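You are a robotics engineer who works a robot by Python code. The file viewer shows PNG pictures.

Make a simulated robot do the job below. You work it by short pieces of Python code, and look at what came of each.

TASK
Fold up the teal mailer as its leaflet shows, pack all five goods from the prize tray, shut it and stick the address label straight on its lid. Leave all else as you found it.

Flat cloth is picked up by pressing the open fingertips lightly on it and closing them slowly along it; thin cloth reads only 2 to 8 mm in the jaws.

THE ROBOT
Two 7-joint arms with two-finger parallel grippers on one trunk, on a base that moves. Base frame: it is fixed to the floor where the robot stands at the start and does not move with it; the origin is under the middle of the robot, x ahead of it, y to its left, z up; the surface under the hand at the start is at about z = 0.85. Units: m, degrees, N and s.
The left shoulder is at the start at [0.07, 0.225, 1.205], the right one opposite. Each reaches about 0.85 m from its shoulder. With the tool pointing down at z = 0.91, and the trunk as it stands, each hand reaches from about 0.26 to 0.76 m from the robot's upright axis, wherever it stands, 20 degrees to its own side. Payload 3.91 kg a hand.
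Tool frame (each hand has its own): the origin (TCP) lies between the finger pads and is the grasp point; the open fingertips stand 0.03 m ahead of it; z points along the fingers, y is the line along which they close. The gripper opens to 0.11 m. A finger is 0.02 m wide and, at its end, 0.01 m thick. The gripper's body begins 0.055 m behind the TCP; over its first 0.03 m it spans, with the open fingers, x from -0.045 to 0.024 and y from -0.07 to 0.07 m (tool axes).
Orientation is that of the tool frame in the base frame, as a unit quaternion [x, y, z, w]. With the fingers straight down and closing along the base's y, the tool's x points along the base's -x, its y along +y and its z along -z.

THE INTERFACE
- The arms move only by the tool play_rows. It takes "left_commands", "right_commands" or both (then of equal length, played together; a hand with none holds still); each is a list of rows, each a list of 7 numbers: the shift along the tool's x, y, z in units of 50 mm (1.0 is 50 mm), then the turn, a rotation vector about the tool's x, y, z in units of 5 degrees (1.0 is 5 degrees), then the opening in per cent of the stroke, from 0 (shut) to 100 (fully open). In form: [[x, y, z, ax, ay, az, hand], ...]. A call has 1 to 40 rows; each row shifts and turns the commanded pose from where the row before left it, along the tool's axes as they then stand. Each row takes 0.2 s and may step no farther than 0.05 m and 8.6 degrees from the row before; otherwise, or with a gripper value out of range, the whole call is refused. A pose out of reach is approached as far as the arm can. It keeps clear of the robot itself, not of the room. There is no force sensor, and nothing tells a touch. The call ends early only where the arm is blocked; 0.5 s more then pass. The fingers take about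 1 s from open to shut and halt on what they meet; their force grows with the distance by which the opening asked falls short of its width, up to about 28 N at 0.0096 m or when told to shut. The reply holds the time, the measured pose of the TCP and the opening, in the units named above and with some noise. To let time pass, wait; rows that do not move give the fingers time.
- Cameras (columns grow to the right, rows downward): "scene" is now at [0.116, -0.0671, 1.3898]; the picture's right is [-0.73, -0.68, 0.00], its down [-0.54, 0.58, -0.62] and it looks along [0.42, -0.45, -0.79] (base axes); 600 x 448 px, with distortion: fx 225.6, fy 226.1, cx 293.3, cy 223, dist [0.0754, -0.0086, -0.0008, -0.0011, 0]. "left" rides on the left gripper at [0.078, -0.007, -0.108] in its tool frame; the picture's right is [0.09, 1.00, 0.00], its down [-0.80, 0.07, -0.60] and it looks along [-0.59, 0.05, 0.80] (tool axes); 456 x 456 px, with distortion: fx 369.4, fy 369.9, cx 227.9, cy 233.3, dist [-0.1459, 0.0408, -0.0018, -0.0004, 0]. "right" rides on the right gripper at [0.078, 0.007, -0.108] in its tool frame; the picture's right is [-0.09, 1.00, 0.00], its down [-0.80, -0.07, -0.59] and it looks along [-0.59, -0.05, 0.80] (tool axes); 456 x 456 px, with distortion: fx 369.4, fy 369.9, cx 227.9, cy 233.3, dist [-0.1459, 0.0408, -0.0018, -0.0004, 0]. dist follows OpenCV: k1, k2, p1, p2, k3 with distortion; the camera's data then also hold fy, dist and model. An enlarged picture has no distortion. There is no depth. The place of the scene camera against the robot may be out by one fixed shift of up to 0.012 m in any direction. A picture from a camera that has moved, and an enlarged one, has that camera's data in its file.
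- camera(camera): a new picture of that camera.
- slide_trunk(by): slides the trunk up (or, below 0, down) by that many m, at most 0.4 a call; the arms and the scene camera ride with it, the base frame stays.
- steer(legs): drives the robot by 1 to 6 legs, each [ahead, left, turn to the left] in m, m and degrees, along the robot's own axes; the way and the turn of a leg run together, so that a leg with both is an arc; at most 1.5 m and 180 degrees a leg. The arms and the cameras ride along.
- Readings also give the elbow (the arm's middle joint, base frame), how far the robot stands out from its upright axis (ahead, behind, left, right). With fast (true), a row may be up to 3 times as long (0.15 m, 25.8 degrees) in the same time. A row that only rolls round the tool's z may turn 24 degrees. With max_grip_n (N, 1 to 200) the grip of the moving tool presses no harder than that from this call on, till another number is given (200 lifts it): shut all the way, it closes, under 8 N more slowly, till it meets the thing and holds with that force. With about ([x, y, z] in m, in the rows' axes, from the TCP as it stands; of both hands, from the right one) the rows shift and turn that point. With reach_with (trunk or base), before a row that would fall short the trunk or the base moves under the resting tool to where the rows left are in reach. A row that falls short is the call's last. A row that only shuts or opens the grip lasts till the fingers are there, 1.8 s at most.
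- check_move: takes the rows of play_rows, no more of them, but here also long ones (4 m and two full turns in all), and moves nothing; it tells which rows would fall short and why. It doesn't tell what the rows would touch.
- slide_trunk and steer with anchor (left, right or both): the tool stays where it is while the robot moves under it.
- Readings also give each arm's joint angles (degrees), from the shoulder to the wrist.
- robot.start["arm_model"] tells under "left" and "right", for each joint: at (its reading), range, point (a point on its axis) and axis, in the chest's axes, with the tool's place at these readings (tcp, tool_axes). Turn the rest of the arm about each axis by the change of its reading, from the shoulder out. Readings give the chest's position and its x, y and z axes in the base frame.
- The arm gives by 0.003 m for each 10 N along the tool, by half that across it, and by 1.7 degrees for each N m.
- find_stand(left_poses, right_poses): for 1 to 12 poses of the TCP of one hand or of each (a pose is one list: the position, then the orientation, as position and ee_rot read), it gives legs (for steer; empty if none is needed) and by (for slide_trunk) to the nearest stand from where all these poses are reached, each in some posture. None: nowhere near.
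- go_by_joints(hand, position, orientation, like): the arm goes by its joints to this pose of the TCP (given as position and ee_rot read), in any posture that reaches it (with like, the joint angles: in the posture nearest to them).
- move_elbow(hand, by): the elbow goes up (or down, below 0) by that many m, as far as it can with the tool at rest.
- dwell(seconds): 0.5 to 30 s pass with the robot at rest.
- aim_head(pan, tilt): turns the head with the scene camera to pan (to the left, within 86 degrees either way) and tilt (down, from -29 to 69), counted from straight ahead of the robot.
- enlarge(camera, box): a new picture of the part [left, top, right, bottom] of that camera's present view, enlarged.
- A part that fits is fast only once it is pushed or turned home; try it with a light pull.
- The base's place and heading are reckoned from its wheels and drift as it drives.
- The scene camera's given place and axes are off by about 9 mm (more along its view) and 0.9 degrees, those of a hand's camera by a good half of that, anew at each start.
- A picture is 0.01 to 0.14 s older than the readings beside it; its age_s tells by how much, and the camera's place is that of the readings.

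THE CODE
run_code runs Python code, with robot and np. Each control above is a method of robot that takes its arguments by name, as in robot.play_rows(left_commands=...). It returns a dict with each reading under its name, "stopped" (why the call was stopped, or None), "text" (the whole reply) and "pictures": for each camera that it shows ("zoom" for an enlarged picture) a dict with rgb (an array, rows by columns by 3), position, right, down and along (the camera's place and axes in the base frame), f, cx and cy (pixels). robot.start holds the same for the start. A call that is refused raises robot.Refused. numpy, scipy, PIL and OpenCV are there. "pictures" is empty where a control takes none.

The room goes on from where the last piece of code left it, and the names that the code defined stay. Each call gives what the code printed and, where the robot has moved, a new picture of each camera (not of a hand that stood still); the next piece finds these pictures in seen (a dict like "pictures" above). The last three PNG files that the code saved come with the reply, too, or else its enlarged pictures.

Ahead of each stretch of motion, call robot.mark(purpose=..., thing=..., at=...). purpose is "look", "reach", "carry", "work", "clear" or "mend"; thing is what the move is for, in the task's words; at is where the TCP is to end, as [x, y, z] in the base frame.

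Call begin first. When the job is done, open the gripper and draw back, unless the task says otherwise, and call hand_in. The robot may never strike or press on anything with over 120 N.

Request:
begin()

```text
The code runs in /workdir/runs/start0.
t: 0.0
left_position: [0.4414, 0.3199, 1.0349]
left_ee_rot: [0.0, 1.0, 0.001, -0.002]
left_opening: 0.1101
left_joint angles: [-27.5, 132.2, 25.7, 112.6, -66.0, 29.9, 138.7]
left_elbow: [0.1818, 0.4401, 1.3809]
right_position: [0.3807, -0.4682, 1.0654]
right_ee_rot: [0.0, 1.0, 0.0, 0.0]
right_opening: 0.1101
right_joint angles: [0.5, 133.8, -11.9, 110.0, -62.3, 37.0, 114.5]
right_elbow: [0.0875, -0.445, 1.4091]
trunk travel left (down, up): [-0.7, 0.24]
robot x, y, heading: [-0.0028, 0.0021, -0.0]
stands out: [0.495, 0.265, 0.522, 0.538]
chest position: [0.0049, -0.001, 1.2049]
chest axes: [[1.0, 0.0, -0.0031], [0.0, 1.0, 0.0005], [0.0031, -0.0005, 1.0]]
head pan, tilt: [-47.1, 51.7]
at 0 s; pictures: scene, right, left
```

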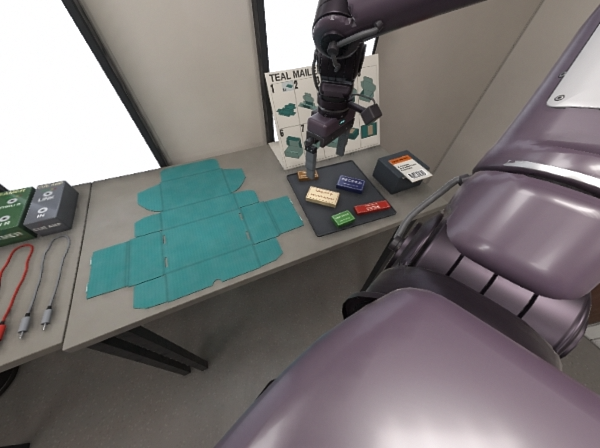

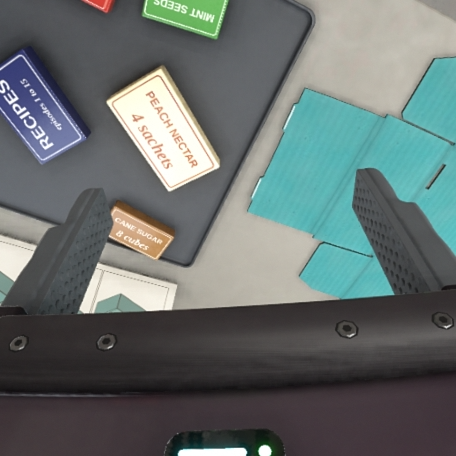

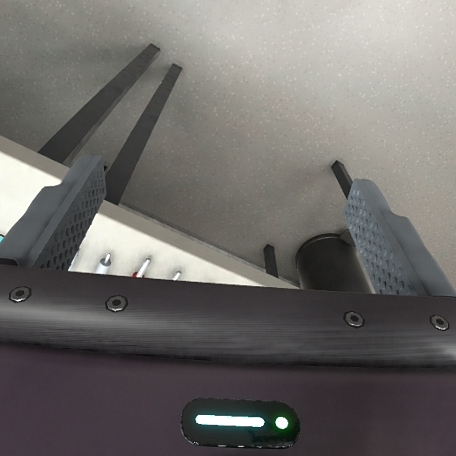

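```python
print(robot.start.keys())
print(robot.start['text'])
p=robot.start['pictures']['scene']
print({k:(v if k!='rgb' else v.shape) for k,v in p.items()})
print(robot.start['arm_model'])
r=robot.enlarge(camera='scene',box=[255,45,395,185])
r2=robot.enlarge(camera='scene',box=[75,130,315,330])
r3=robot.enlarge(camera='scene',box=[275,130,445,260])
print({k:(v if k!='rgb' else v.shape) for k,v in r['pictures']['zoom'].items()})
```

```text
dict_keys(['stopped', 'text', 't', 'left_position', 'left_ee_rot', 'left_opening', 'left_joint angles', 'left_elbow', 'right_position', 'right_ee_rot', 'right_opening', 'right_joint angles', 'right_elbow', 'trunk travel left (down, up)', 'robot x, y, heading', 'stands out', 'chest position', 'chest axes', 'head pan, tilt', 'pictures', 'arm_model'])
t: 0.0
left_position: [0.4414, 0.3199, 1.0349]
left_ee_rot: [0.0, 1.0, 0.001, -0.002]
left_opening: 0.1101
left_joint angles: [-27.5, 132.2, 25.7, 112.6, -66.0, 29.9, 138.7]
left_elbow: [0.1818, 0.4401, 1.3809]
right_position: [0.3807, -0.4682, 1.0654]
right_ee_rot: [0.0, 1.0, 0.0, 0.0]
right_opening: 0.1101
right_joint angles: [0.5, 133.8, -11.9, 110.0, -62.3, 37.0, 114.5]
right_elbow: [0.0875, -0.445, 1.4091]
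trunk travel left (down, up): [-0.7, 0.24]
robot x, y, heading: [-0.0028, 0.0021, -0.0]
stands out: [0.495, 0.265, 0.522, 0.538]
chest position: [0.0049, -0.001, 1.2049]
chest axes: [[1.0, 0.0, -0.0031], [0.0, 1.0, 0.0005], [0.0031, -0.0005, 1.0]]
head pan, tilt: [-47.1, 51.7]
{'position': array([ 0.116 , -0.0671,  1.3898]), 'right': array([-0.7322, -0.6811,  0.0019]), 'down': array([-0.5367,  0.5752, -0.6173]), 'along': array([ 0.4194, -0.453 , -0.7867]), 'f': 225.6, 'cx': 293.3, 'cy': 223.0, 'fy': 226.1, 'dist': array([ 0.0754, -0.0086, -0.0008, -0.0011,  0.    ]), 'model': 'radial', 'age_s': 0.113, 'rgb': (448, 600, 3)}
{'left': {'at': [-27.48, 132.21, 25.65, 112.6, -66.04, 29.9, 138.72], 'range': [[-66.0, 170.0], [-23.0, 147.0], [-147.0, 147.0], [2.0, 144.0], [-84.0, 84.0], [-115.0, 115.0], [-172.0, 172.0]], 'point': [[0.0663, 0.1555, 0.0003], [0.0663, 0.2255, 0.0003], [0.094, 0.2922, 0.054], [0.1777, 0.442, 0.1767], [0.4064, 0.2958, 0.0876], [0.4348, 0.3204, 0.0227], [0.4351, 0.3204, -0.0323]], 'axis': [[0.0, -1.0, 0.0005], [0.8886, -0.0002, -0.4588], [-0.3082, -0.7409, -0.5967], [0.0784, 0.6053, -0.7921], [-0.6489, -0.5722, -0.5015], [-0.6598, 0.7514, -0.0037], [-0.0051, 0.0004, 1.0]], 'slides': [False, False, False, False, False, False, False], 'tcp': [0.4358, 0.3203, -0.1673], 'tool_axes': [[-1.0, -0.0002, -0.0051], [-0.0002, 1.0, -0.0004], [0.0051, -0.0004, -1.0]]}, 'right': {'at': [0.49, 133.84, -11.93, 110.0, -62.34, 37.05, 114.46], 'range': [[-66.0, 170.0], [-23.0, 147.0], [-147.0, 147.0], [2.0, 144.0], [-84.0, 84.0], [-115.0, 115.0], [-172.0, 172.0]], 'point': [[0.0663, -0.1545, 0.0005], [0.0663, -0.2245, 0.0005], [0.0656, -0.2893, 0.0629], [0.0835, -0.4436, 0.2056], [0.3533, -0.4262, 0.1133], [0.3722, -0.4674, 0.0536], [0.3725, -0.4674, -0.0014]], 'axis': [[0.0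, -1.0, 0.0005], [-0.9999, 0.0, -0.0117], [-0.0081, -0.7209, 0.693], [0.1984, 0.6781, 0.7077], [0.3276, -0.7264, 0.6041], [0.9103, 0.4139, 0.0041], [0.0046, -0.0002, -1.0]], 'slides': [False, False, False, False, False, False, False], 'tcp': [0.3731, -0.4674, -0.1364], 'tool_axes': [[-1.0, 0.0001, -0.0046], [0.0001, 1.0, -0.0002], [0.0046, -0.0002, -1.0]]}}
{'position': array([ 0.116 , -0.0671,  1.3898]), 'right': array([-0.7322, -0.6811,  0.0019]), 'down': array([-0.5367,  0.5752, -0.6173]), 'along': array([ 0.4194, -0.453 , -0.7867]), 'f': 757.6, 'cx': 195.7, 'cy': 571.8, 'age_s': 0.113, 'rgb': (447, 600, 3)}
at 0 s; pictures: 002_zoom.png, 003_zoom.png, 004_zoom.png
```

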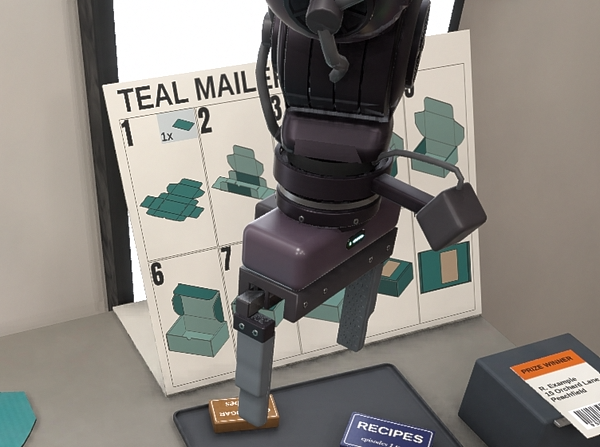

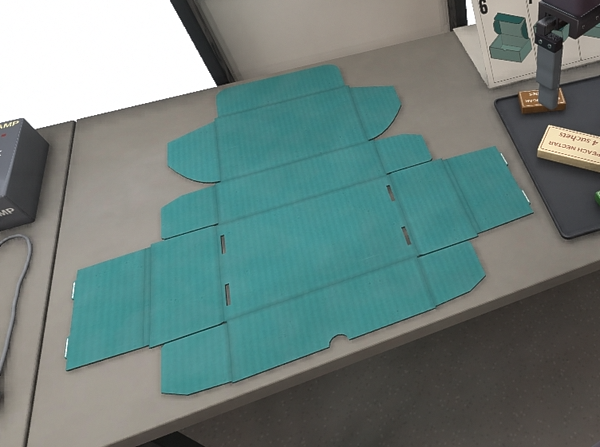

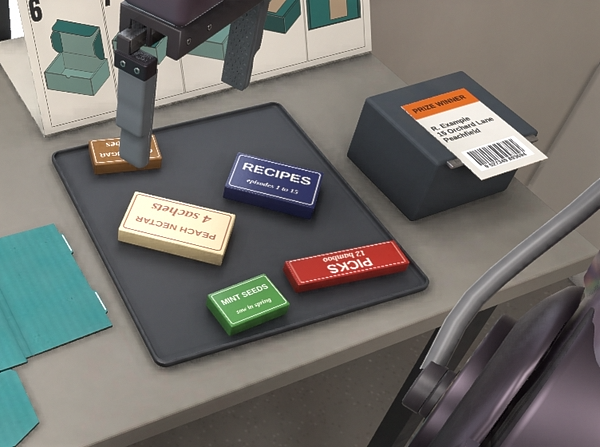

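```python
import cv2, numpy as np
from PIL import Image, ImageDraw
from scipy.spatial.transform import Rotation as Rot
np.set_printoptions(precision=4,suppress=True,linewidth=160)
def Kof(p):
    return np.array([[p['f'],0,p['cx']],[0,p.get('fy',p['f']),p['cy']],[0,0,1.]])
def Rof(p):
    R=np.array([p['right'],p['down'],p['along']]).T
    u,s,v=np.linalg.svd(R); return u@v
def ray(p,uv):
    uv=np.array(uv,float).reshape(-1,1,2)
    d=p.get('dist',None)
    n=cv2.undistortPointsIter(uv,Kof(p),None if d is None else np.array(d,float),None,None,(3,50,1e-9)).reshape(-1,2)
    v=np.c_[n,np.ones(len(n))]@Rof(p).T
    return v/np.linalg.norm(v,axis=1,keepdims=True)
def onz(p,uv,z=0.85):
    v=ray(p,uv); o=np.array(p['position'])
    return o+v*((z-o[2])/v[:,2:3])
def proj(p,X):
    X=np.array(X,float).reshape(-1,3)
    c=(X-np.array(p['position']))@Rof(p)
    d=p.get('dist',None)
    uv,_=cv2.projectPoints(c,np.zeros(3),np.zeros(3),Kof(p),np.zeros(5) if d is None else np.array(d,float))
    return uv.reshape(-1,2)
def tri(obs):
    A=np.zeros((3,3));b=np.zeros(3);rs=[]
    for p,uv in obs:
        v=ray(p,uv)[0];o=np.array(p['position']);M=np.eye(3)-np.outer(v,v);A+=M;b+=M@o;rs.append((M,o))
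    X=np.linalg.solve(A,b)
    return X,[np.linalg.norm(M@(X-o)) for M,o in rs]
zb=r2['pictures']['zoom']; zt=r3['pictures']['zoom']; zl=r['pictures']['zoom']
pts={'base FL':(227,321),'base FR':(417,256),'base BR':(389,175),'base BL':(219,224),'front L':(232,382),'front R':(437,307),'lid BL':(216,117),'lid BR':(347,86),'lid FL':(217,181),'lid FR':(372,141),'L end f':(66,371),'L end b':(78,269),'R end f':(534,212),'R end b':(496,146),'tuck L':(217,91),'tuck R':(340,65),'edge1':(135,440),'edge2':(595,263)}
for k,v in pts.items(): print(k,onz(zb,v)[0])
for k,v in {'tray1':(52,152),'tray2':(277,102),'tray3':(432,287),'tray4':(160,368),'edge':(130,440),'edge2':(590,258),'leafL':(45,135),'leafR':(372,55),'printer':(410,221),'pr2':(347,154)}.items(): print(k,onz(zt,v)[0])
pr=robot.start['pictures']['right']
print({k:(v if k!='rgb' else v.shape) for k,v in pr.items()})
print(tri([(zb,(534,212)),(pr,(305,88))]))
print(tri([(zb,(496,146)),(pr,(247,211))]))
```

```text
base FL [ 0.5273 -0.0383  0.85  ]
base FR [ 0.4359 -0.2435  0.85  ]
base BR [ 0.5677 -0.3053  0.85  ]
base BL [ 0.6624 -0.0999  0.85  ]
front L [ 0.4586 -0.007   0.85  ]
front R [ 0.3654 -0.2133  0.85  ]
lid BL [ 0.8587 -0.1985  0.85  ]
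lid BR [ 0.7723 -0.3823  0.85  ]
lid FL [ 0.7341 -0.1347  0.85  ]
lid FR [ 0.6396 -0.331   0.85  ]
L end f [0.5993 0.1079 0.85  ]
L end b [0.7243 0.0512 0.85  ]
R end f [ 0.3749 -0.3951  0.85  ]
R end b [ 0.4973 -0.4496  0.85  ]
tuck L [ 0.9162 -0.2303  0.85  ]
tuck R [ 0.8273 -0.4077  0.85  ]
edge1 [0.4754 0.0871 0.85  ]
edge2 [ 0.2674 -0.3867  0.85  ]
tray1 [ 0.5726 -0.5239  0.85  ]
tray2 [ 0.4483 -0.7565  0.85  ]
tray3 [ 0.1928 -0.6244  0.85  ]
tray4 [ 0.3164 -0.3879  0.85  ]
edge [ 0.2906 -0.3191  0.85  ]
edge2 [ 0.1019 -0.7577  0.85  ]
leafL [ 0.5973 -0.5388  0.85  ]
leafR [ 0.417  -0.9098  0.85  ]
printer [ 0.2483 -0.6874  0.85  ]
pr2 [ 0.3448 -0.7324  0.85  ]
{'position': array([ 0.3018, -0.4617,  1.1757]), 'right': array([0.089 , 0.996 , 0.0001]), 'down': array([ 0.8021, -0.0717,  0.5929]), 'along': array([ 0.5905, -0.0526, -0.8054]), 'f': 369.4, 'cx': 227.9, 'cy': 233.3, 'fy': 369.9, 'dist': array([-0.1459,  0.0408, -0.0018, -0.0004,  0.    ]), 'model': 'radial', 'age_s': 0.122, 'rgb': (456, 456, 3)}
(array([ 0.3877, -0.4021,  0.8379]), [np.float64(0.006552745791928166), np.float64(0.006552745791928316)])
(array([ 0.5143, -0.4608,  0.837 ]), [np.float64(0.006443184551243616), np.float64(0.006443184551243788)])
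at 0 s; pictures: none, as the robot has not moved
```

```python
z1=robot.enlarge(camera='scene',box=[80,230,180,315])['pictures']['zoom']
z2=robot.enlarge(camera='scene',box=[215,180,315,275])['pictures']['zoom']
z3=robot.enlarge(camera='scene',box=[260,65,340,170])['pictures']['zoom']
```

```text
at 0 s; pictures: 005_zoom.png, 006_zoom.png, 007_zoom.png
```

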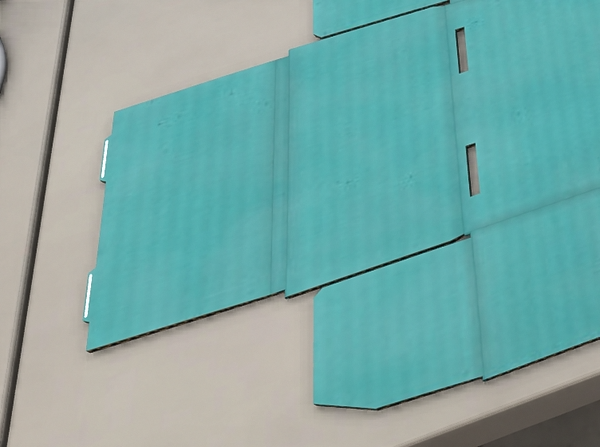

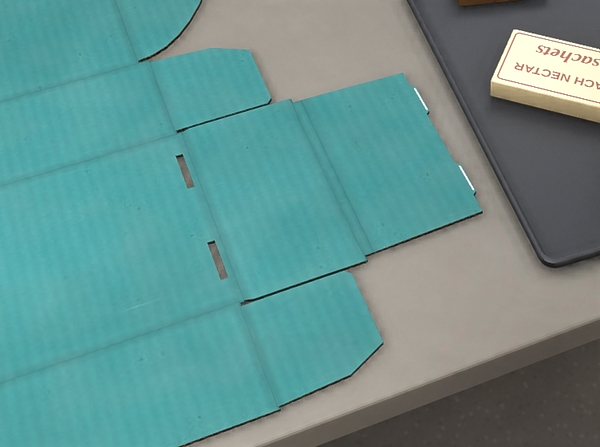

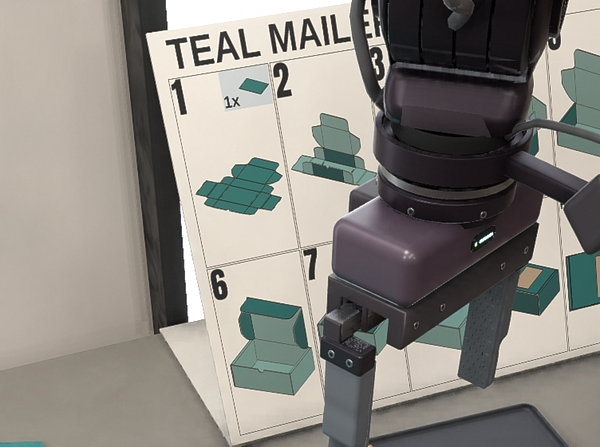

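```python
start_zooms=dict(zb=zb,zt=zt,z1=z1,z2=z2)
robot.mark(purpose='reach',thing='teal mailer (stand square in front of it)',at=[0.59,0.16,1.035])
r=robot.steer(legs=[[0.043,0.058,-24.0]])
print(r['text'])
```

```text
t: 1.7
left_position: [0.5846, 0.1569, 1.0357]
left_ee_rot: [0.21, 0.978, 0.001, 0.0]
left_opening: 0.1101
left_joint angles: [-27.5, 132.2, 25.6, 112.6, -66.1, 30.0, 138.7]
left_elbow: [0.3997, 0.3741, 1.3811]
right_position: [0.2051, -0.5359, 1.066]
right_ee_rot: [0.209, 0.978, 0.001, -0.002]
right_opening: 0.1101
right_joint angles: [0.6, 133.8, -12.0, 110.0, -62.4, 37.1, 114.3]
right_elbow: [-0.0487, -0.3922, 1.4092]
trunk travel left (down, up): [-0.7, 0.24]
robot x, y, heading: [0.0545, 0.0479, -24.3]
stands out: [0.494, 0.265, 0.521, 0.539]
chest position: [0.0543, 0.044, 1.2042]
chest axes: [[0.9123, -0.4094, -0.0025], [0.4094, 0.9123, 0.0008], [0.002, -0.0018, 1.0]]
head pan, tilt: [-47.1, 51.7]
at 2 s; pictures: scene, right, left
```

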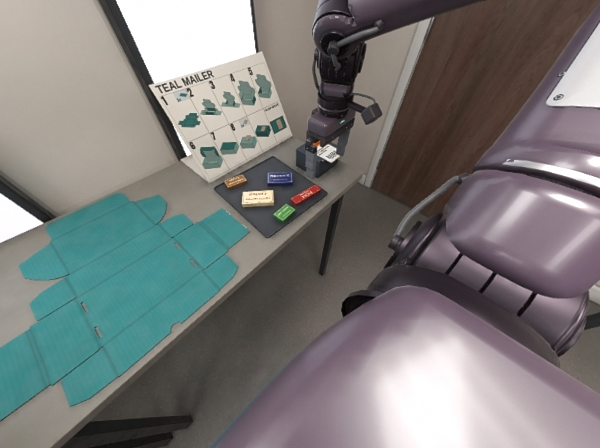

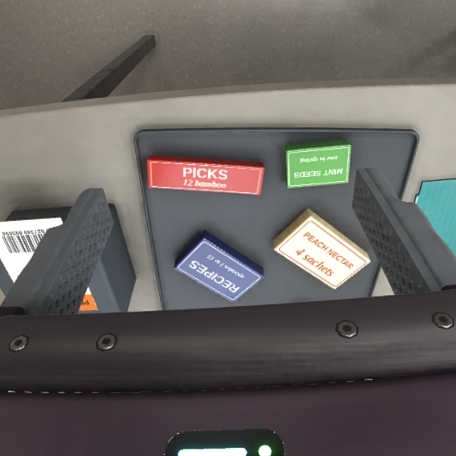

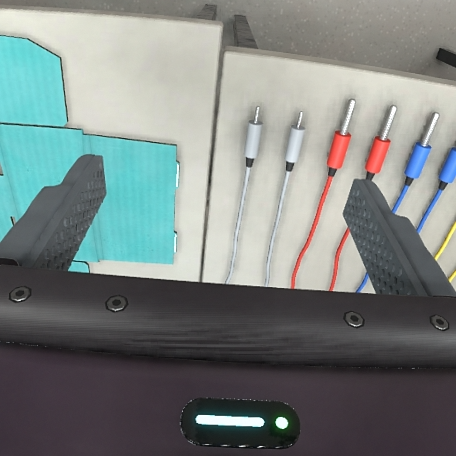

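```python
s1=dict(seen)
za=robot.enlarge(camera='scene',box=[145,45,300,190])['pictures']['zoom']
zb_=robot.enlarge(camera='scene',box=[160,75,235,145])['pictures']['zoom']
zc=robot.enlarge(camera='scene',box=[212,55,287,125])['pictures']['zoom']
```

```text
at 2 s; pictures: 010_zoom.png, 011_zoom.png, 012_zoom.png
```

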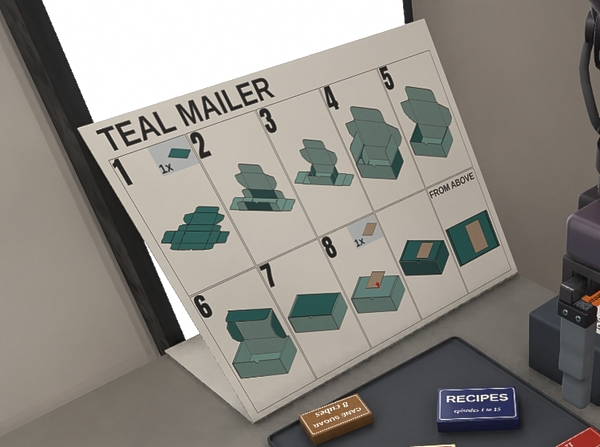

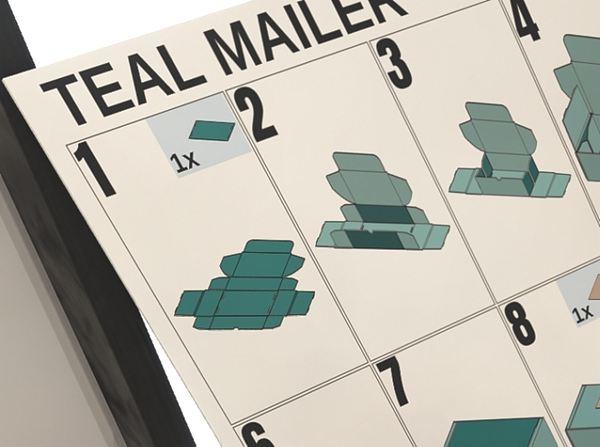

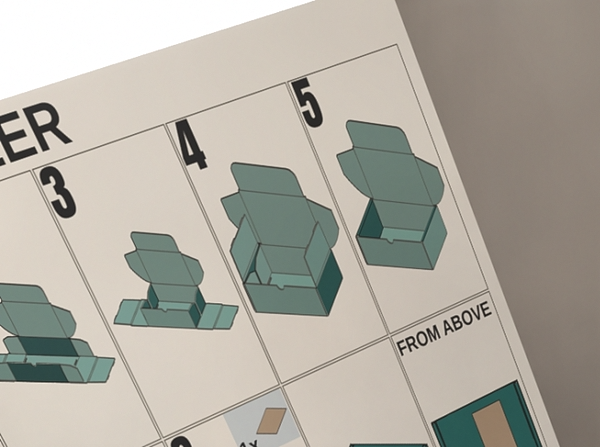

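```python
zd=robot.enlarge(camera='scene',box=[185,115,255,185])['pictures']['zoom']
ze=robot.enlarge(camera='scene',box=[230,95,300,165])['pictures']['zoom']
```

```text
at 2 s; pictures: 013_zoom.png, 014_zoom.png
```

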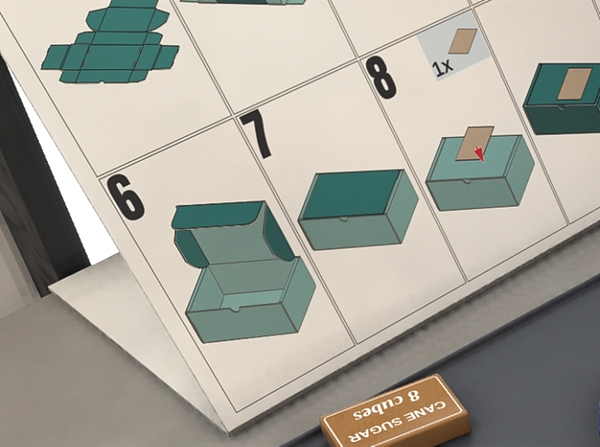

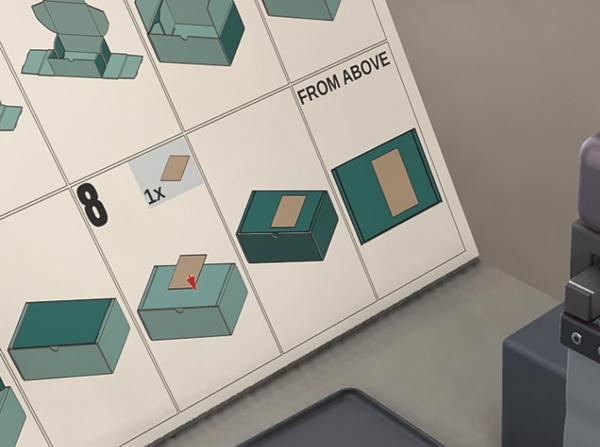

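```python
# leaflet corners in za
cs=np.array([[80,127],[424,18],[517,274],[251,423]],float)
def rect_from(zsrc,cs_za,W=1800,H=1150):
    d=ray(za,cs_za); P=np.array(za['position'])+d
    uv=proj(zsrc,P)
    Hm=cv2.getPerspectiveTransform(uv.astype(np.float32),np.float32([[0,0],[W,0],[W,H],[0,H]]))
    im=cv2.warpPerspective(zsrc['rgb'],Hm,(W,H),flags=cv2.INTER_CUBIC)
    m=cv2.warpPerspective(np.ones(zsrc['rgb'].shape[:2],np.uint8),Hm,(W,H),flags=cv2.INTER_NEAREST)
    return im,cv2.erode(m,np.ones((9,9),np.uint8))
out,_=rect_from(za,cs)
for z in (zb_,zc,zd,ze):
    im,m=rect_from(z,cs); out[m>0]=im[m>0]
Image.fromarray(out).save('leaf.png')
```

```text
at 2 s; pictures: leaf.png
```

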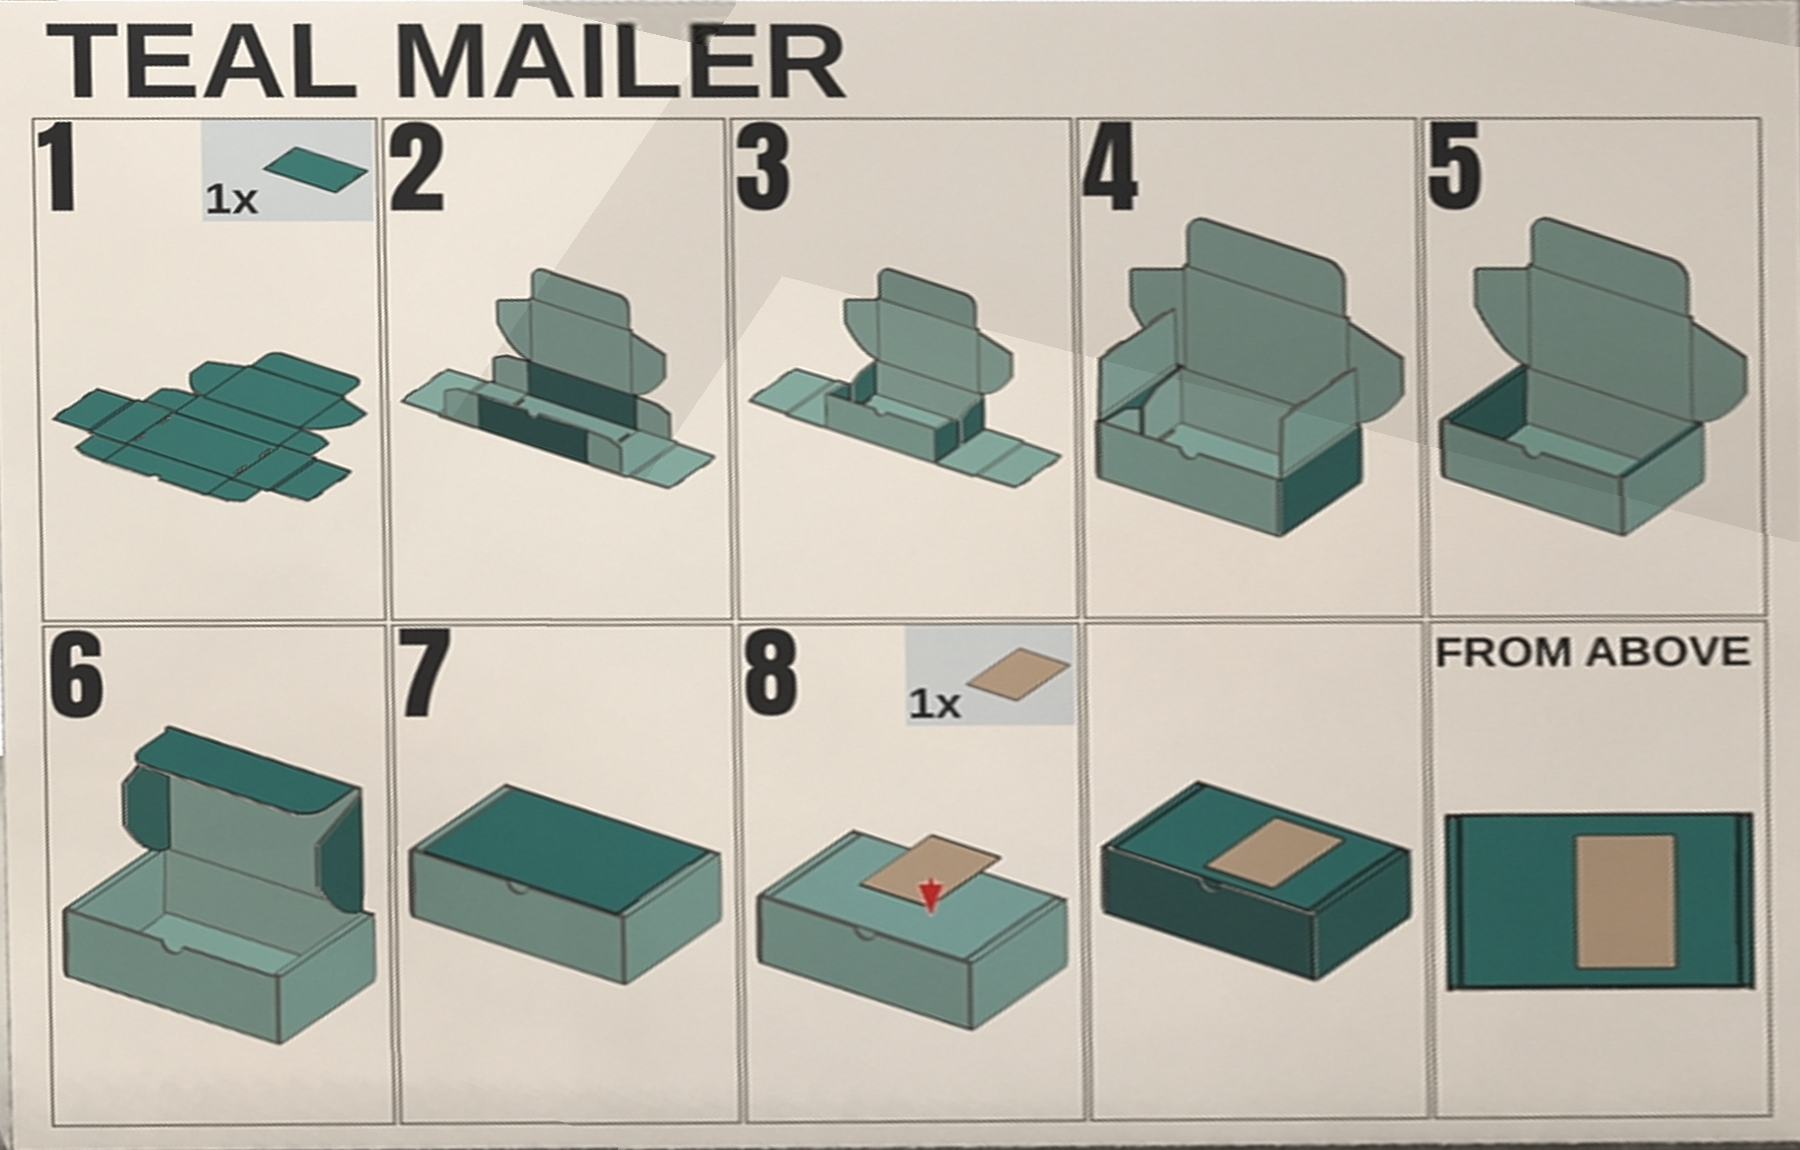

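```python
tray1=robot.enlarge(camera='scene',box=[210,150,340,245])['pictures']['zoom']
prn1=robot.enlarge(camera='scene',box=[285,120,365,190])['pictures']['zoom']
robot.mark(purpose='look',thing='teal mailer',at=[0.5846,0.1569,1.0357])
r=robot.aim_head(pan=0,tilt=52)
print(r['text'])
```

```text
t: 3.3
left_position: [0.5867, 0.1574, 1.0352]
left_ee_rot: [0.21, 0.978, 0.0, -0.001]
left_opening: 0.1101
left_joint angles: [-27.5, 132.3, 25.7, 112.5, -66.1, 30.0, 138.7]
left_elbow: [0.3997, 0.3741, 1.3811]
right_position: [0.2057, -0.5347, 1.0655]
right_ee_rot: [0.209, 0.978, 0.001, -0.002]
right_opening: 0.1101
right_joint angles: [0.5, 133.9, -12.0, 109.9, -62.4, 37.2, 114.3]
right_elbow: [-0.0487, -0.3922, 1.4092]
trunk travel left (down, up): [-0.7, 0.24]
robot x, y, heading: [0.0545, 0.048, -24.3]
stands out: [0.495, 0.265, 0.522, 0.539]
chest position: [0.056, 0.0453, 1.2049]
chest axes: [[0.9124, -0.4093, -0.0031], [0.4093, 0.9124, 0.0004], [0.0027, -0.0017, 1.0]]
head pan, tilt: [0.0, 51.9]
at 3 s; pictures: scene, 015_zoom.png, 016_zoom.png
```

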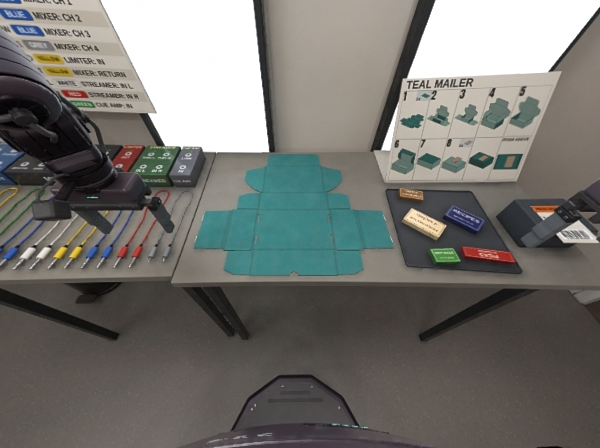

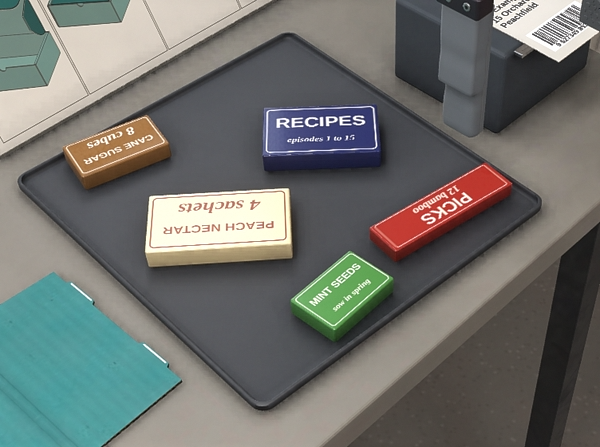

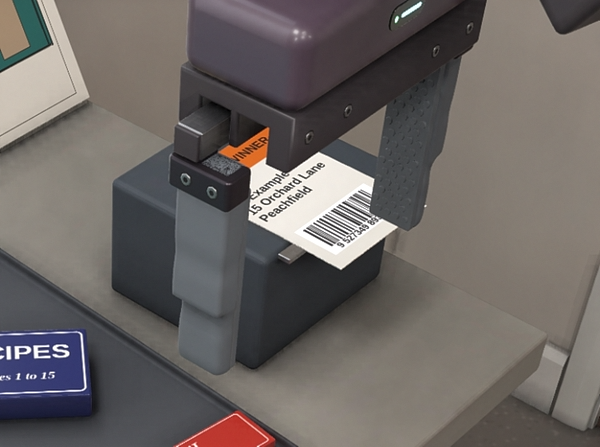

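```python
TH=np.radians(-24.3); O=np.array([0.0545,0.048,0.0])
RW=Rot.from_euler('z',TH).as_matrix()   # work->base
def W2B(p): return np.array(p,float)@RW.T+O
def B2W(p): return (np.array(p,float)-O)@RW
def onzW(p,uv,z=0.85): return B2W(onz(p,uv,z))
def projW(p,X): return proj(p,W2B(np.array(X,float).reshape(-1,3)))
def triW(obs):
    X,e=tri(obs); return B2W(X),np.round(e,4)
def zoom(cam,box): return robot.enlarge(camera=cam,box=[int(b) for b in box])['pictures']['zoom']
def ortho(pics,u0,u1,v0,v1,z=0.85,res=0.0005,grid=0.05,name='ortho.png'):
    # image: up = +u, left = +v
    us=np.arange(u1,u0,-res); vs=np.arange(v1,v0,-res)
    U,V=np.meshgrid(us,vs,indexing='ij')
    X=np.c_[U.ravel(),V.ravel(),np.full(U.size,z)]
    out=np.zeros(U.shape+(3,),np.uint8)
    for p in pics:
        c=(W2B(X)-np.array(p['position']))@Rof(p)
        x=c[:,0]/c[:,2];y=c[:,1]/c[:,2]
        ok=c[:,2]>0
        d=p.get('dist',None)
        if d is not None:
            r2=x*x+y*y; ok&=r2<3.5 if d[0]>0 else r2<1.2
            k=1+d[0]*r2+d[1]*r2*r2
            x,y=x*k+2*d[2]*x*y+d[3]*(r2+2*x*x),y*k+d[2]*(r2+2*y*y)+2*d[3]*x*y
        mx=(x*p['f']+p['cx']).reshape(U.shape).astype(np.float32);my=(y*p.get('fy',p['f'])+p['cy']).reshape(U.shape).astype(np.float32)
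        h,w=p['rgb'].shape[:2]
        m=ok.reshape(U.shape)&(mx>1)&(my>1)&(mx<w-2)&(my<h-2)
        im=cv2.remap(p['rgb'],mx,my,cv2.INTER_CUBIC); out[m]=im[m]
    I=Image.fromarray(out);D=ImageDraw.Draw(I)
    if grid:
        for u in np.arange(np.ceil(u0/grid)*grid,u1,grid):
            y=(u1-u)/res; D.line([(0,y),(12,y)],fill=(255,0,0)); D.text((14,y-5),'%.2f'%u,fill=(255,0,0))
            for v in np.arange(np.ceil(v0/grid)*grid,v1,grid):
                x=(v1-v)/res; D.line([(x-3,y),(x+3,y)],fill=(255,0,0));D.line([(x,y-3),(x,y+3)],fill=(255,0,0))
        for v in np.arange(np.ceil(v0/grid)*grid,v1,grid):
            x=(v1-v)/res; D.text((x-10,2),'%.2f'%v,fill=(255,0,0))
    I.save(name); return out
s2=dict(seen)
tiles=[zoom('scene',b) for b in ([170,140,420,300],[185,200,295,285],[290,200,400,285],[235,145,350,225],[240,195,350,280])]
o=ortho(tiles,0.32,0.95,-0.36,0.36)
```

```text
at 3 s; pictures: ortho.png
```

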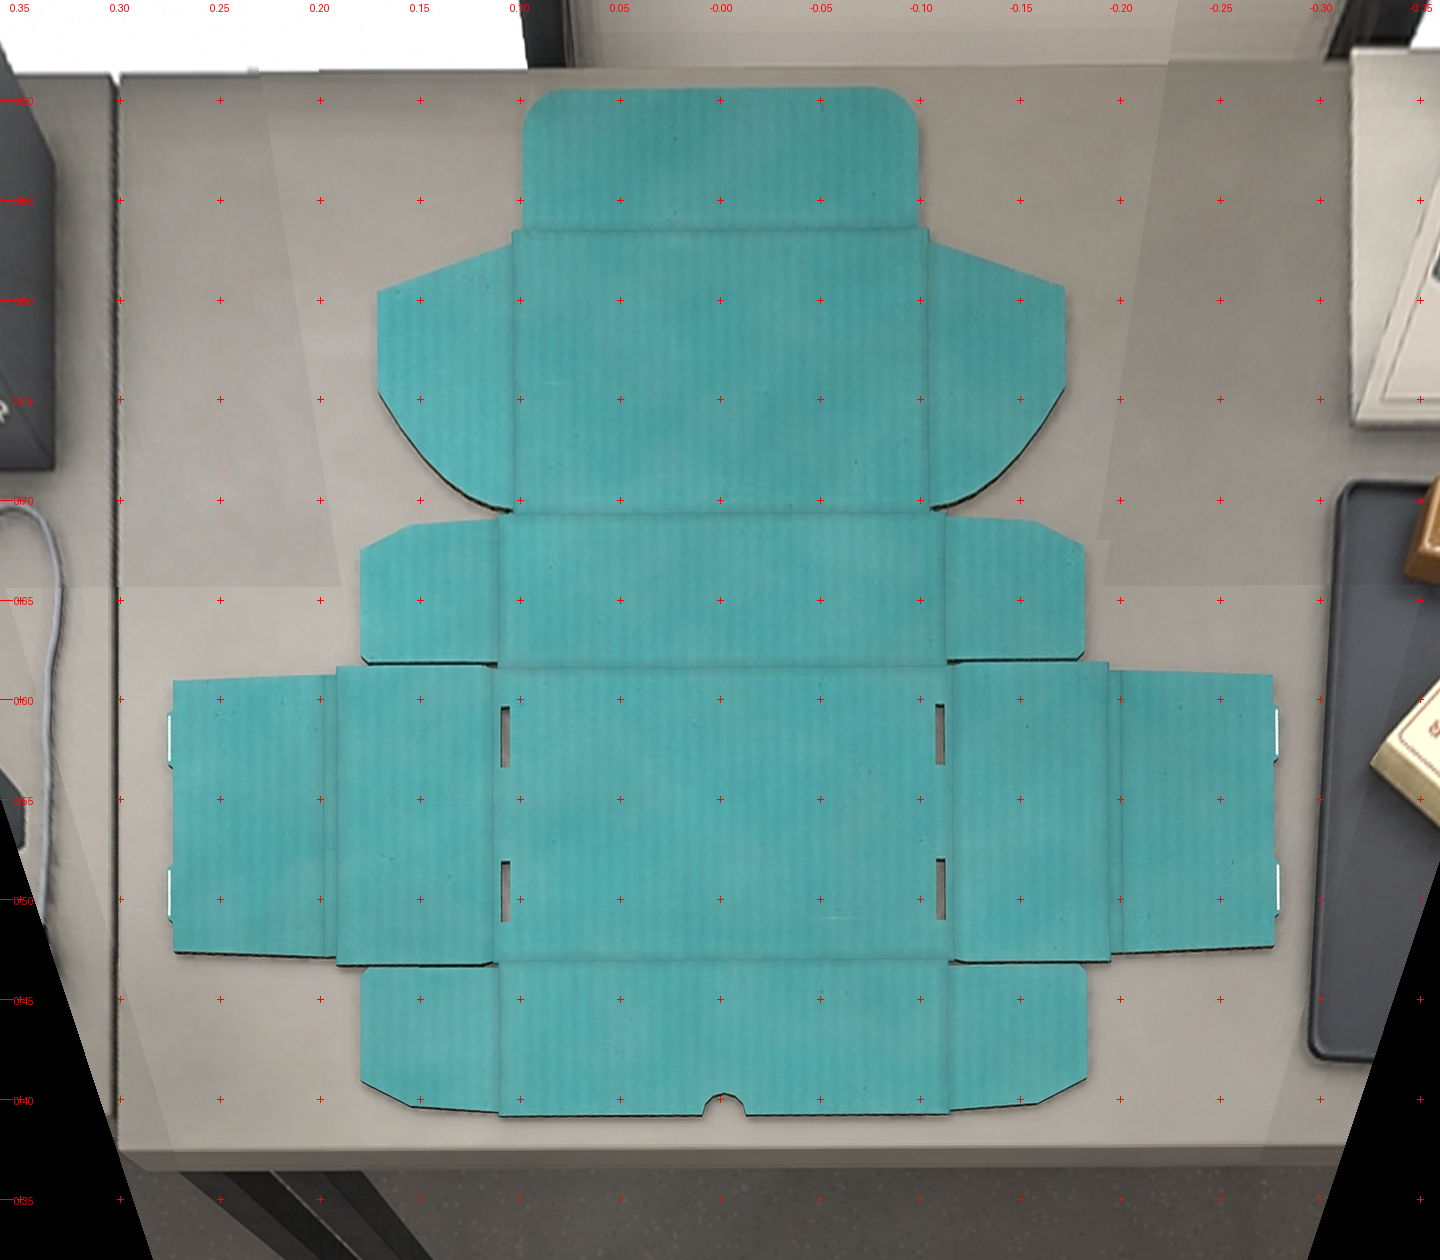

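```python
a=zoom('left',[40,130,140,230]); b=zoom('left',[130,125,210,205]); c=zoom('scene',[90,170,190,250])
```

```text
at 3 s; pictures: 024_zoom.png, 025_zoom.png, 026_zoom.png
```

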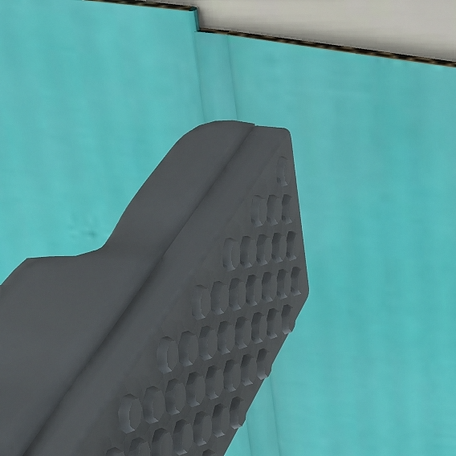

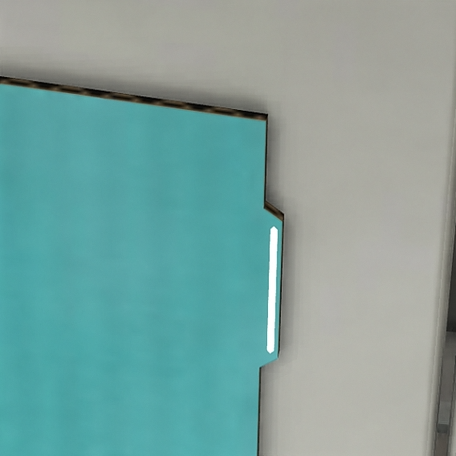

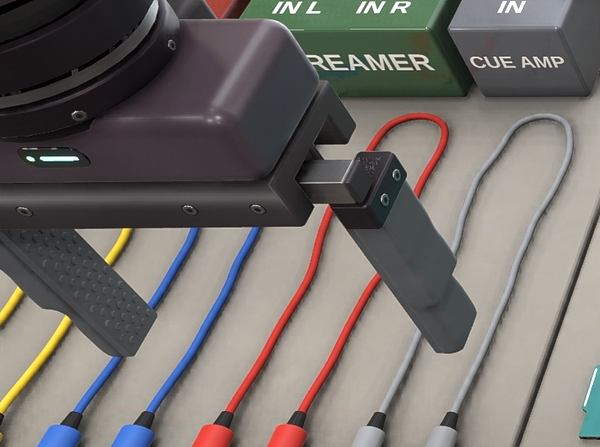

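```python
r=robot.camera(camera='left'); print(r.keys()); print(r['text'])
pl=r['pictures']['left']; print(B2W(pl['position']))
ps=[robot.camera(camera='left')['pictures']['left']['position'] for i in range(6)]
print(np.array(ps))
L1=[zoom('left',b) for b in ([0,0,228,228],[0,120,228,348])]
ortho([pl]+L1,0.35,0.68,0.1,0.42,res=0.0004,name='orthoL.png')
pr_=robot.camera(camera='right')['pictures']['right']
ortho([pr_,zoom('right',[228,100,456,328])],0.35,0.72,-0.72,-0.2,res=0.0005,name='orthoR.png')
t2=[zoom('scene',b) for b in ([370,150,600,310],[375,175,535,290])]
_=ortho(t2,0.35,0.72,-0.72,-0.2,res=0.0005,name='orthoS.png')
```

```text
dict_keys(['stopped', 'text', 'taken', 'pictures'])
taken
[0.3641 0.311  1.1423]
[[0.5143 0.1816 1.1423]
 [0.5143 0.1816 1.1423]
 [0.5143 0.1816 1.1423]
 [0.5143 0.1816 1.1423]
 [0.5143 0.1816 1.1423]
 [0.5143 0.1816 1.1423]]
at 3 s; pictures: orthoL.png, orthoR.png, orthoS.png
```

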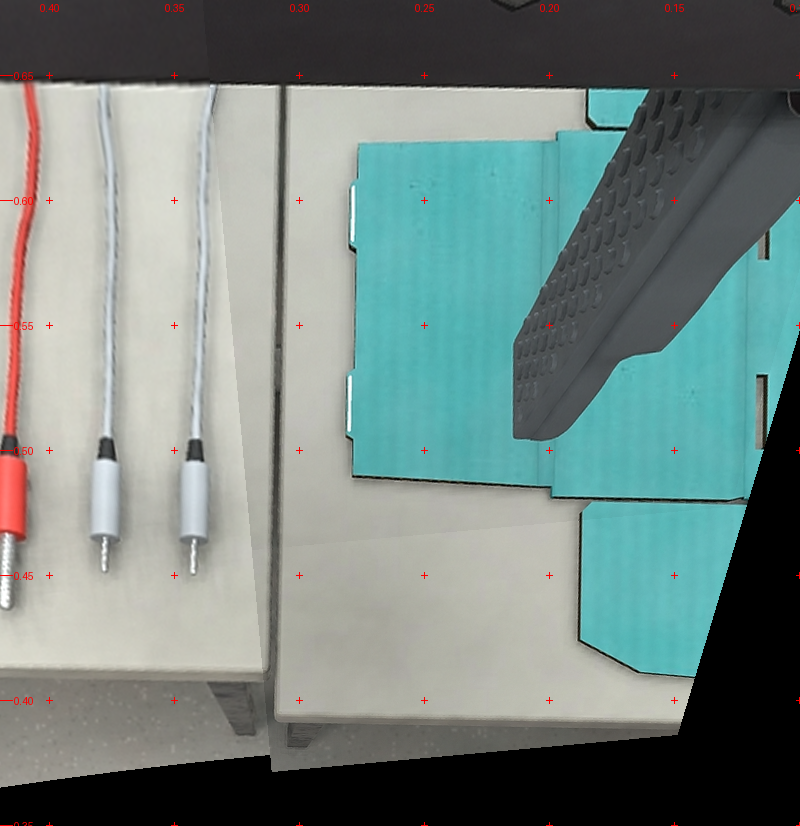

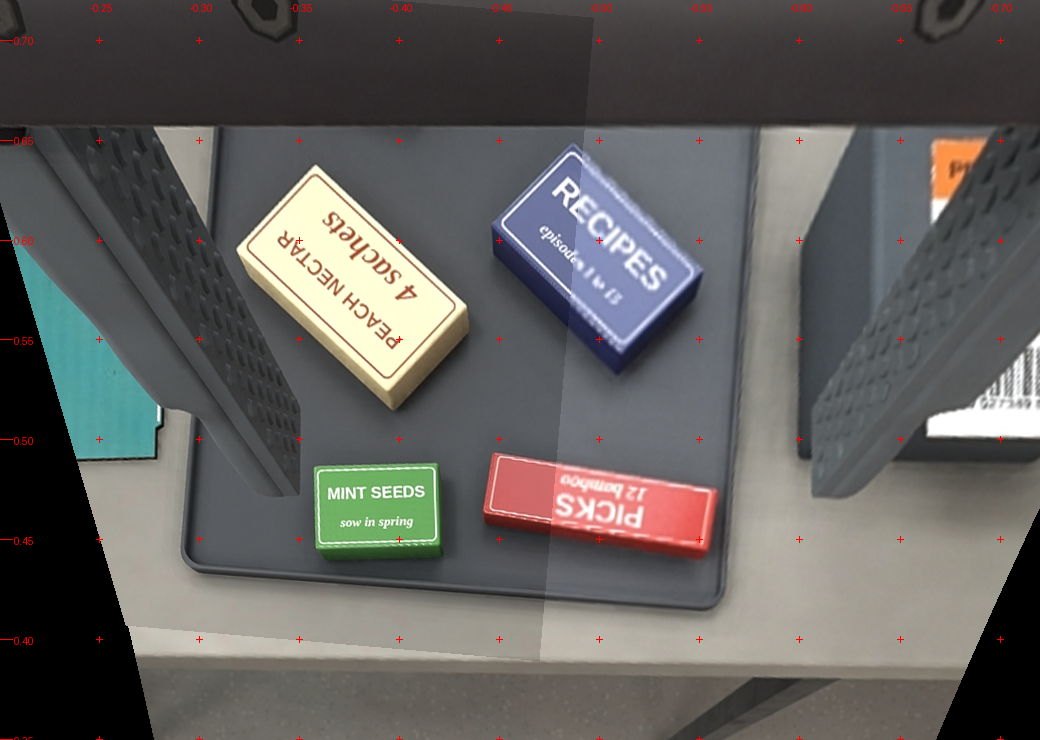

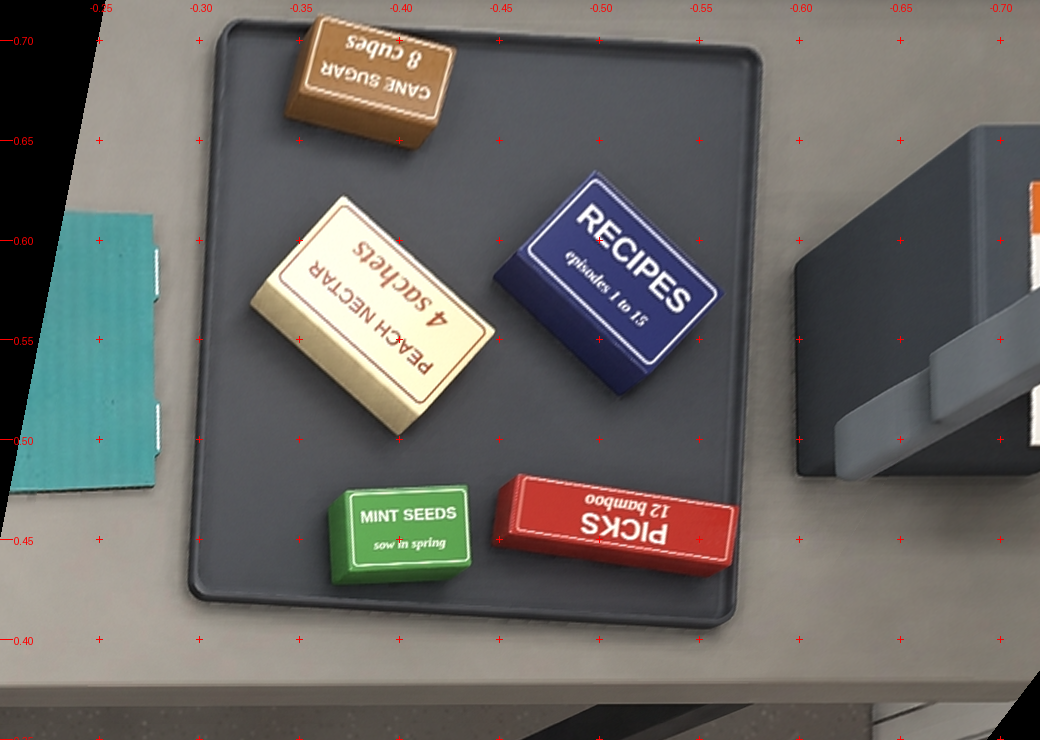

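```python
from scipy.spatial.transform import Slerp
from scipy.interpolate import CubicSpline, PchipInterpolator
R0=np.diag([-1.,1,-1])
def rx(a): return Rot.from_euler('x',a,degrees=True).as_matrix()
def ry(a): return Rot.from_euler('y',a,degrees=True).as_matrix()
def rz(a): return Rot.from_euler('z',a,degrees=True).as_matrix()
def ori(yaw=0,left=0,fwd=0):
    # yaw about the vertical, then lean the hand's body to the left (+v) and forward (+u)
    return ry(fwd)@rx(-left)@rz(yaw)@R0
def meas(r,h):
    return B2W(r[h+'_position']), RW.T@Rot.from_quat(r[h+'_ee_rot']).as_matrix(), r[h+'_opening']
last=robot.aim_head.__self__.start if False else None
CMD={}
CMD['left']=[B2W([0.5862,0.1573,1.0353]),RW.T@Rot.from_quat([0.21,0.978,0.0005,-0.001]).as_matrix(),0.11]
CMD['right']=[B2W([0.2056,-0.5350,1.0655]),RW.T@Rot.from_quat([0.209,0.978,0.001,-0.002]).as_matrix(),0.11]
def ang(A,B): return np.degrees(Rot.from_matrix(A.T@B).magnitude())
def slerp(A,B,t): return A@Rot.from_rotvec(Rot.from_matrix(A.T@B).as_rotvec()*t).as_matrix()
def line(a,b,n=None,lin=0.04,rot=7.5):
    if n is None: n=max(1,int(np.ceil(max(np.linalg.norm(np.array(b[0])-a[0])/lin,ang(a[1],b[1])/rot)-1e-9)))
    return [[np.array(a[0])+(np.array(b[0])-a[0])*t,slerp(a[1],b[1],t),a[2]+(b[2]-a[2])*t] for t in np.arange(1,n+1)/n]
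def flow(a,keys,n=None,lin=0.04,rot=7.5,ease=0.35):
    ks=[a]+list(keys)
    d=[max(np.linalg.norm(np.array(ks[i+1][0])-ks[i][0])/lin,ang(ks[i][1],ks[i+1][1])/rot,0.3) for i in range(len(ks)-1)]
    s=np.r_[0,np.cumsum(d)]
    P=PchipInterpolator(s,np.array([k[0] for k in ks]),axis=0); G=PchipInterpolator(s,[k[2] for k in ks])
    S=Slerp(s,Rot.from_matrix([k[1] for k in ks]))
    m=n or max(1,int(np.ceil(s[-1]*1.15)))
    while True:
        t=np.arange(1,m+1)/m; t=(1-ease)*t+ease*(3*t*t-2*t**3); ss=np.clip(t*s[-1],0,s[-1])
        out=[[P(x),S(x).as_matrix(),float(G(x))] for x in ss]
        seq=[a]+out
        if n or all(np.linalg.norm(seq[i+1][0]-seq[i][0])<0.049 and ang(seq[i][1],seq[i+1][1])<8.5 for i in range(m)): return out
        m+=1
def rows_of(a,poses):
    rows=[];p,R=np.array(a[0]),a[1]
    for q,Q,o in poses:
        d=R.T@(np.array(q)-p)/0.05; w=np.degrees(Rot.from_matrix(R.T@Q).as_rotvec())/5
        rows.append([float(x) for x in d]+[float(x) for x in w]+[float(np.clip(o/0.11*100,0,100))]); p,R=np.array(q),Q
    return rows
def pad(L,R):
    if L and R:
        n=max(len(L),len(R)); L=L+[L[-1]]*(n-len(L)); R=R+[R[-1]]*(n-len(R))
    return L,R
LOG=[]
def report(r):
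    for h in ('left','right'):
        p,R,o=meas(r,h)
        print(h,'p',p,'d_mm',np.round((p-CMD[h][0])*1000,1),'drot',np.round(np.degrees(Rot.from_matrix(R@CMD[h][1].T).as_rotvec()),1),'open %.4f'%o,'q',r[h+'_joint angles'])
    print('t',r['t'],'stopped',r['stopped'],'chest',B2W(r['chest position']))
def play(L=None,R=None,show=True,**kw):
    global last
    L,R=pad(L,R); n=len(L or R)
    for i in range(0,n,40):
        a={}
        if L: a['left_commands']=rows_of(CMD['left'],L[i:i+40])
        if R: a['right_commands']=rows_of(CMD['right'],R[i:i+40])
        r=robot.play_rows(**a,**kw); last=r
        if L: CMD['left']=[np.array(x) if j<2 else x for j,x in enumerate(L[i:i+40][-1])]
        if R: CMD['right']=[np.array(x) if j<2 else x for j,x in enumerate(R[i:i+40][-1])]
        LOG.append(r)
        if r['stopped']:
            print('STOPPED',r['text']); break
    if show: report(r)
    return r
def check(L=None,R=None):
    L,R=pad(L,R); a={}
    k=int(np.ceil(len(L or R)/40))
    sub=lambda X:(X[::-1][::k])[::-1]
    if L: a['left_commands']=rows_of(CMD['left'],sub(L))
    if R: a['right_commands']=rows_of(CMD['right'],sub(R))
    r=robot.check_move(**a); print(r['text']); return r
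def mark(purpose,thing,p): robot.mark(purpose=purpose,thing=thing,at=[float(x) for x in W2B(p)])
def tcp_from(pt,R,off): return np.array(pt,float)-R@np.array(off,float)
def both(kL,kR,**kw):
    n=max(len(flow(CMD['left'],kL,**kw)),len(flow(CMD['right'],kR,**kw)))
    return flow(CMD['left'],kL,n=n,**kw),flow(CMD['right'],kR,n=n,**kw)
print(CMD)
RL=ori(-90,left=25); RR=ori(90)
kL=[[tcp_from([0.5975,0.045,0.93],RL,[0.008,0,0.03]),RL,0.035]]
kR=[[np.array([0.455,-0.06,0.97]),RR,0.11]]
L,R=both(kL,kR); print(len(L)); c=check(L,R); print(c.keys())
```

```text
{'left': [array([0.4396, 0.3184, 1.0353]), array([[-1.    , -0.0011, -0.0022],
       [-0.0011,  1.    ,  0.0006],
       [ 0.0022,  0.0006, -1.    ]]), 0.11], 'right': [array([ 0.3776, -0.4692,  1.0655]), array([[-1.    , -0.003 , -0.0043],
       [-0.003 ,  1.    ,  0.0011],
       [ 0.0043,  0.0011, -1.    ]]), 0.11]}
15
left hand would fall short: row 12, 13, 14, 15 (row 12: joint 1, 2 at its end (1 is at the shoulder); short by 0.023 m and 6.0 degrees; another posture of the arm reaches the last pose; with reach_with the robot looks for a place from which the rows are in reach)
right hand would fall short: row 13, 14, 15 (row 13: joint 1, 2 at its end (1 is at the shoulder); short by 0.02 m and 4.0 degrees; another posture of the arm reaches the last pose; with reach_with the robot looks for a place from which the rows are in reach)
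dict_keys(['stopped', 'text', 'left hand would fall short', 'right hand would fall short', 'pictures'])
at 3 s; pictures: scene
```

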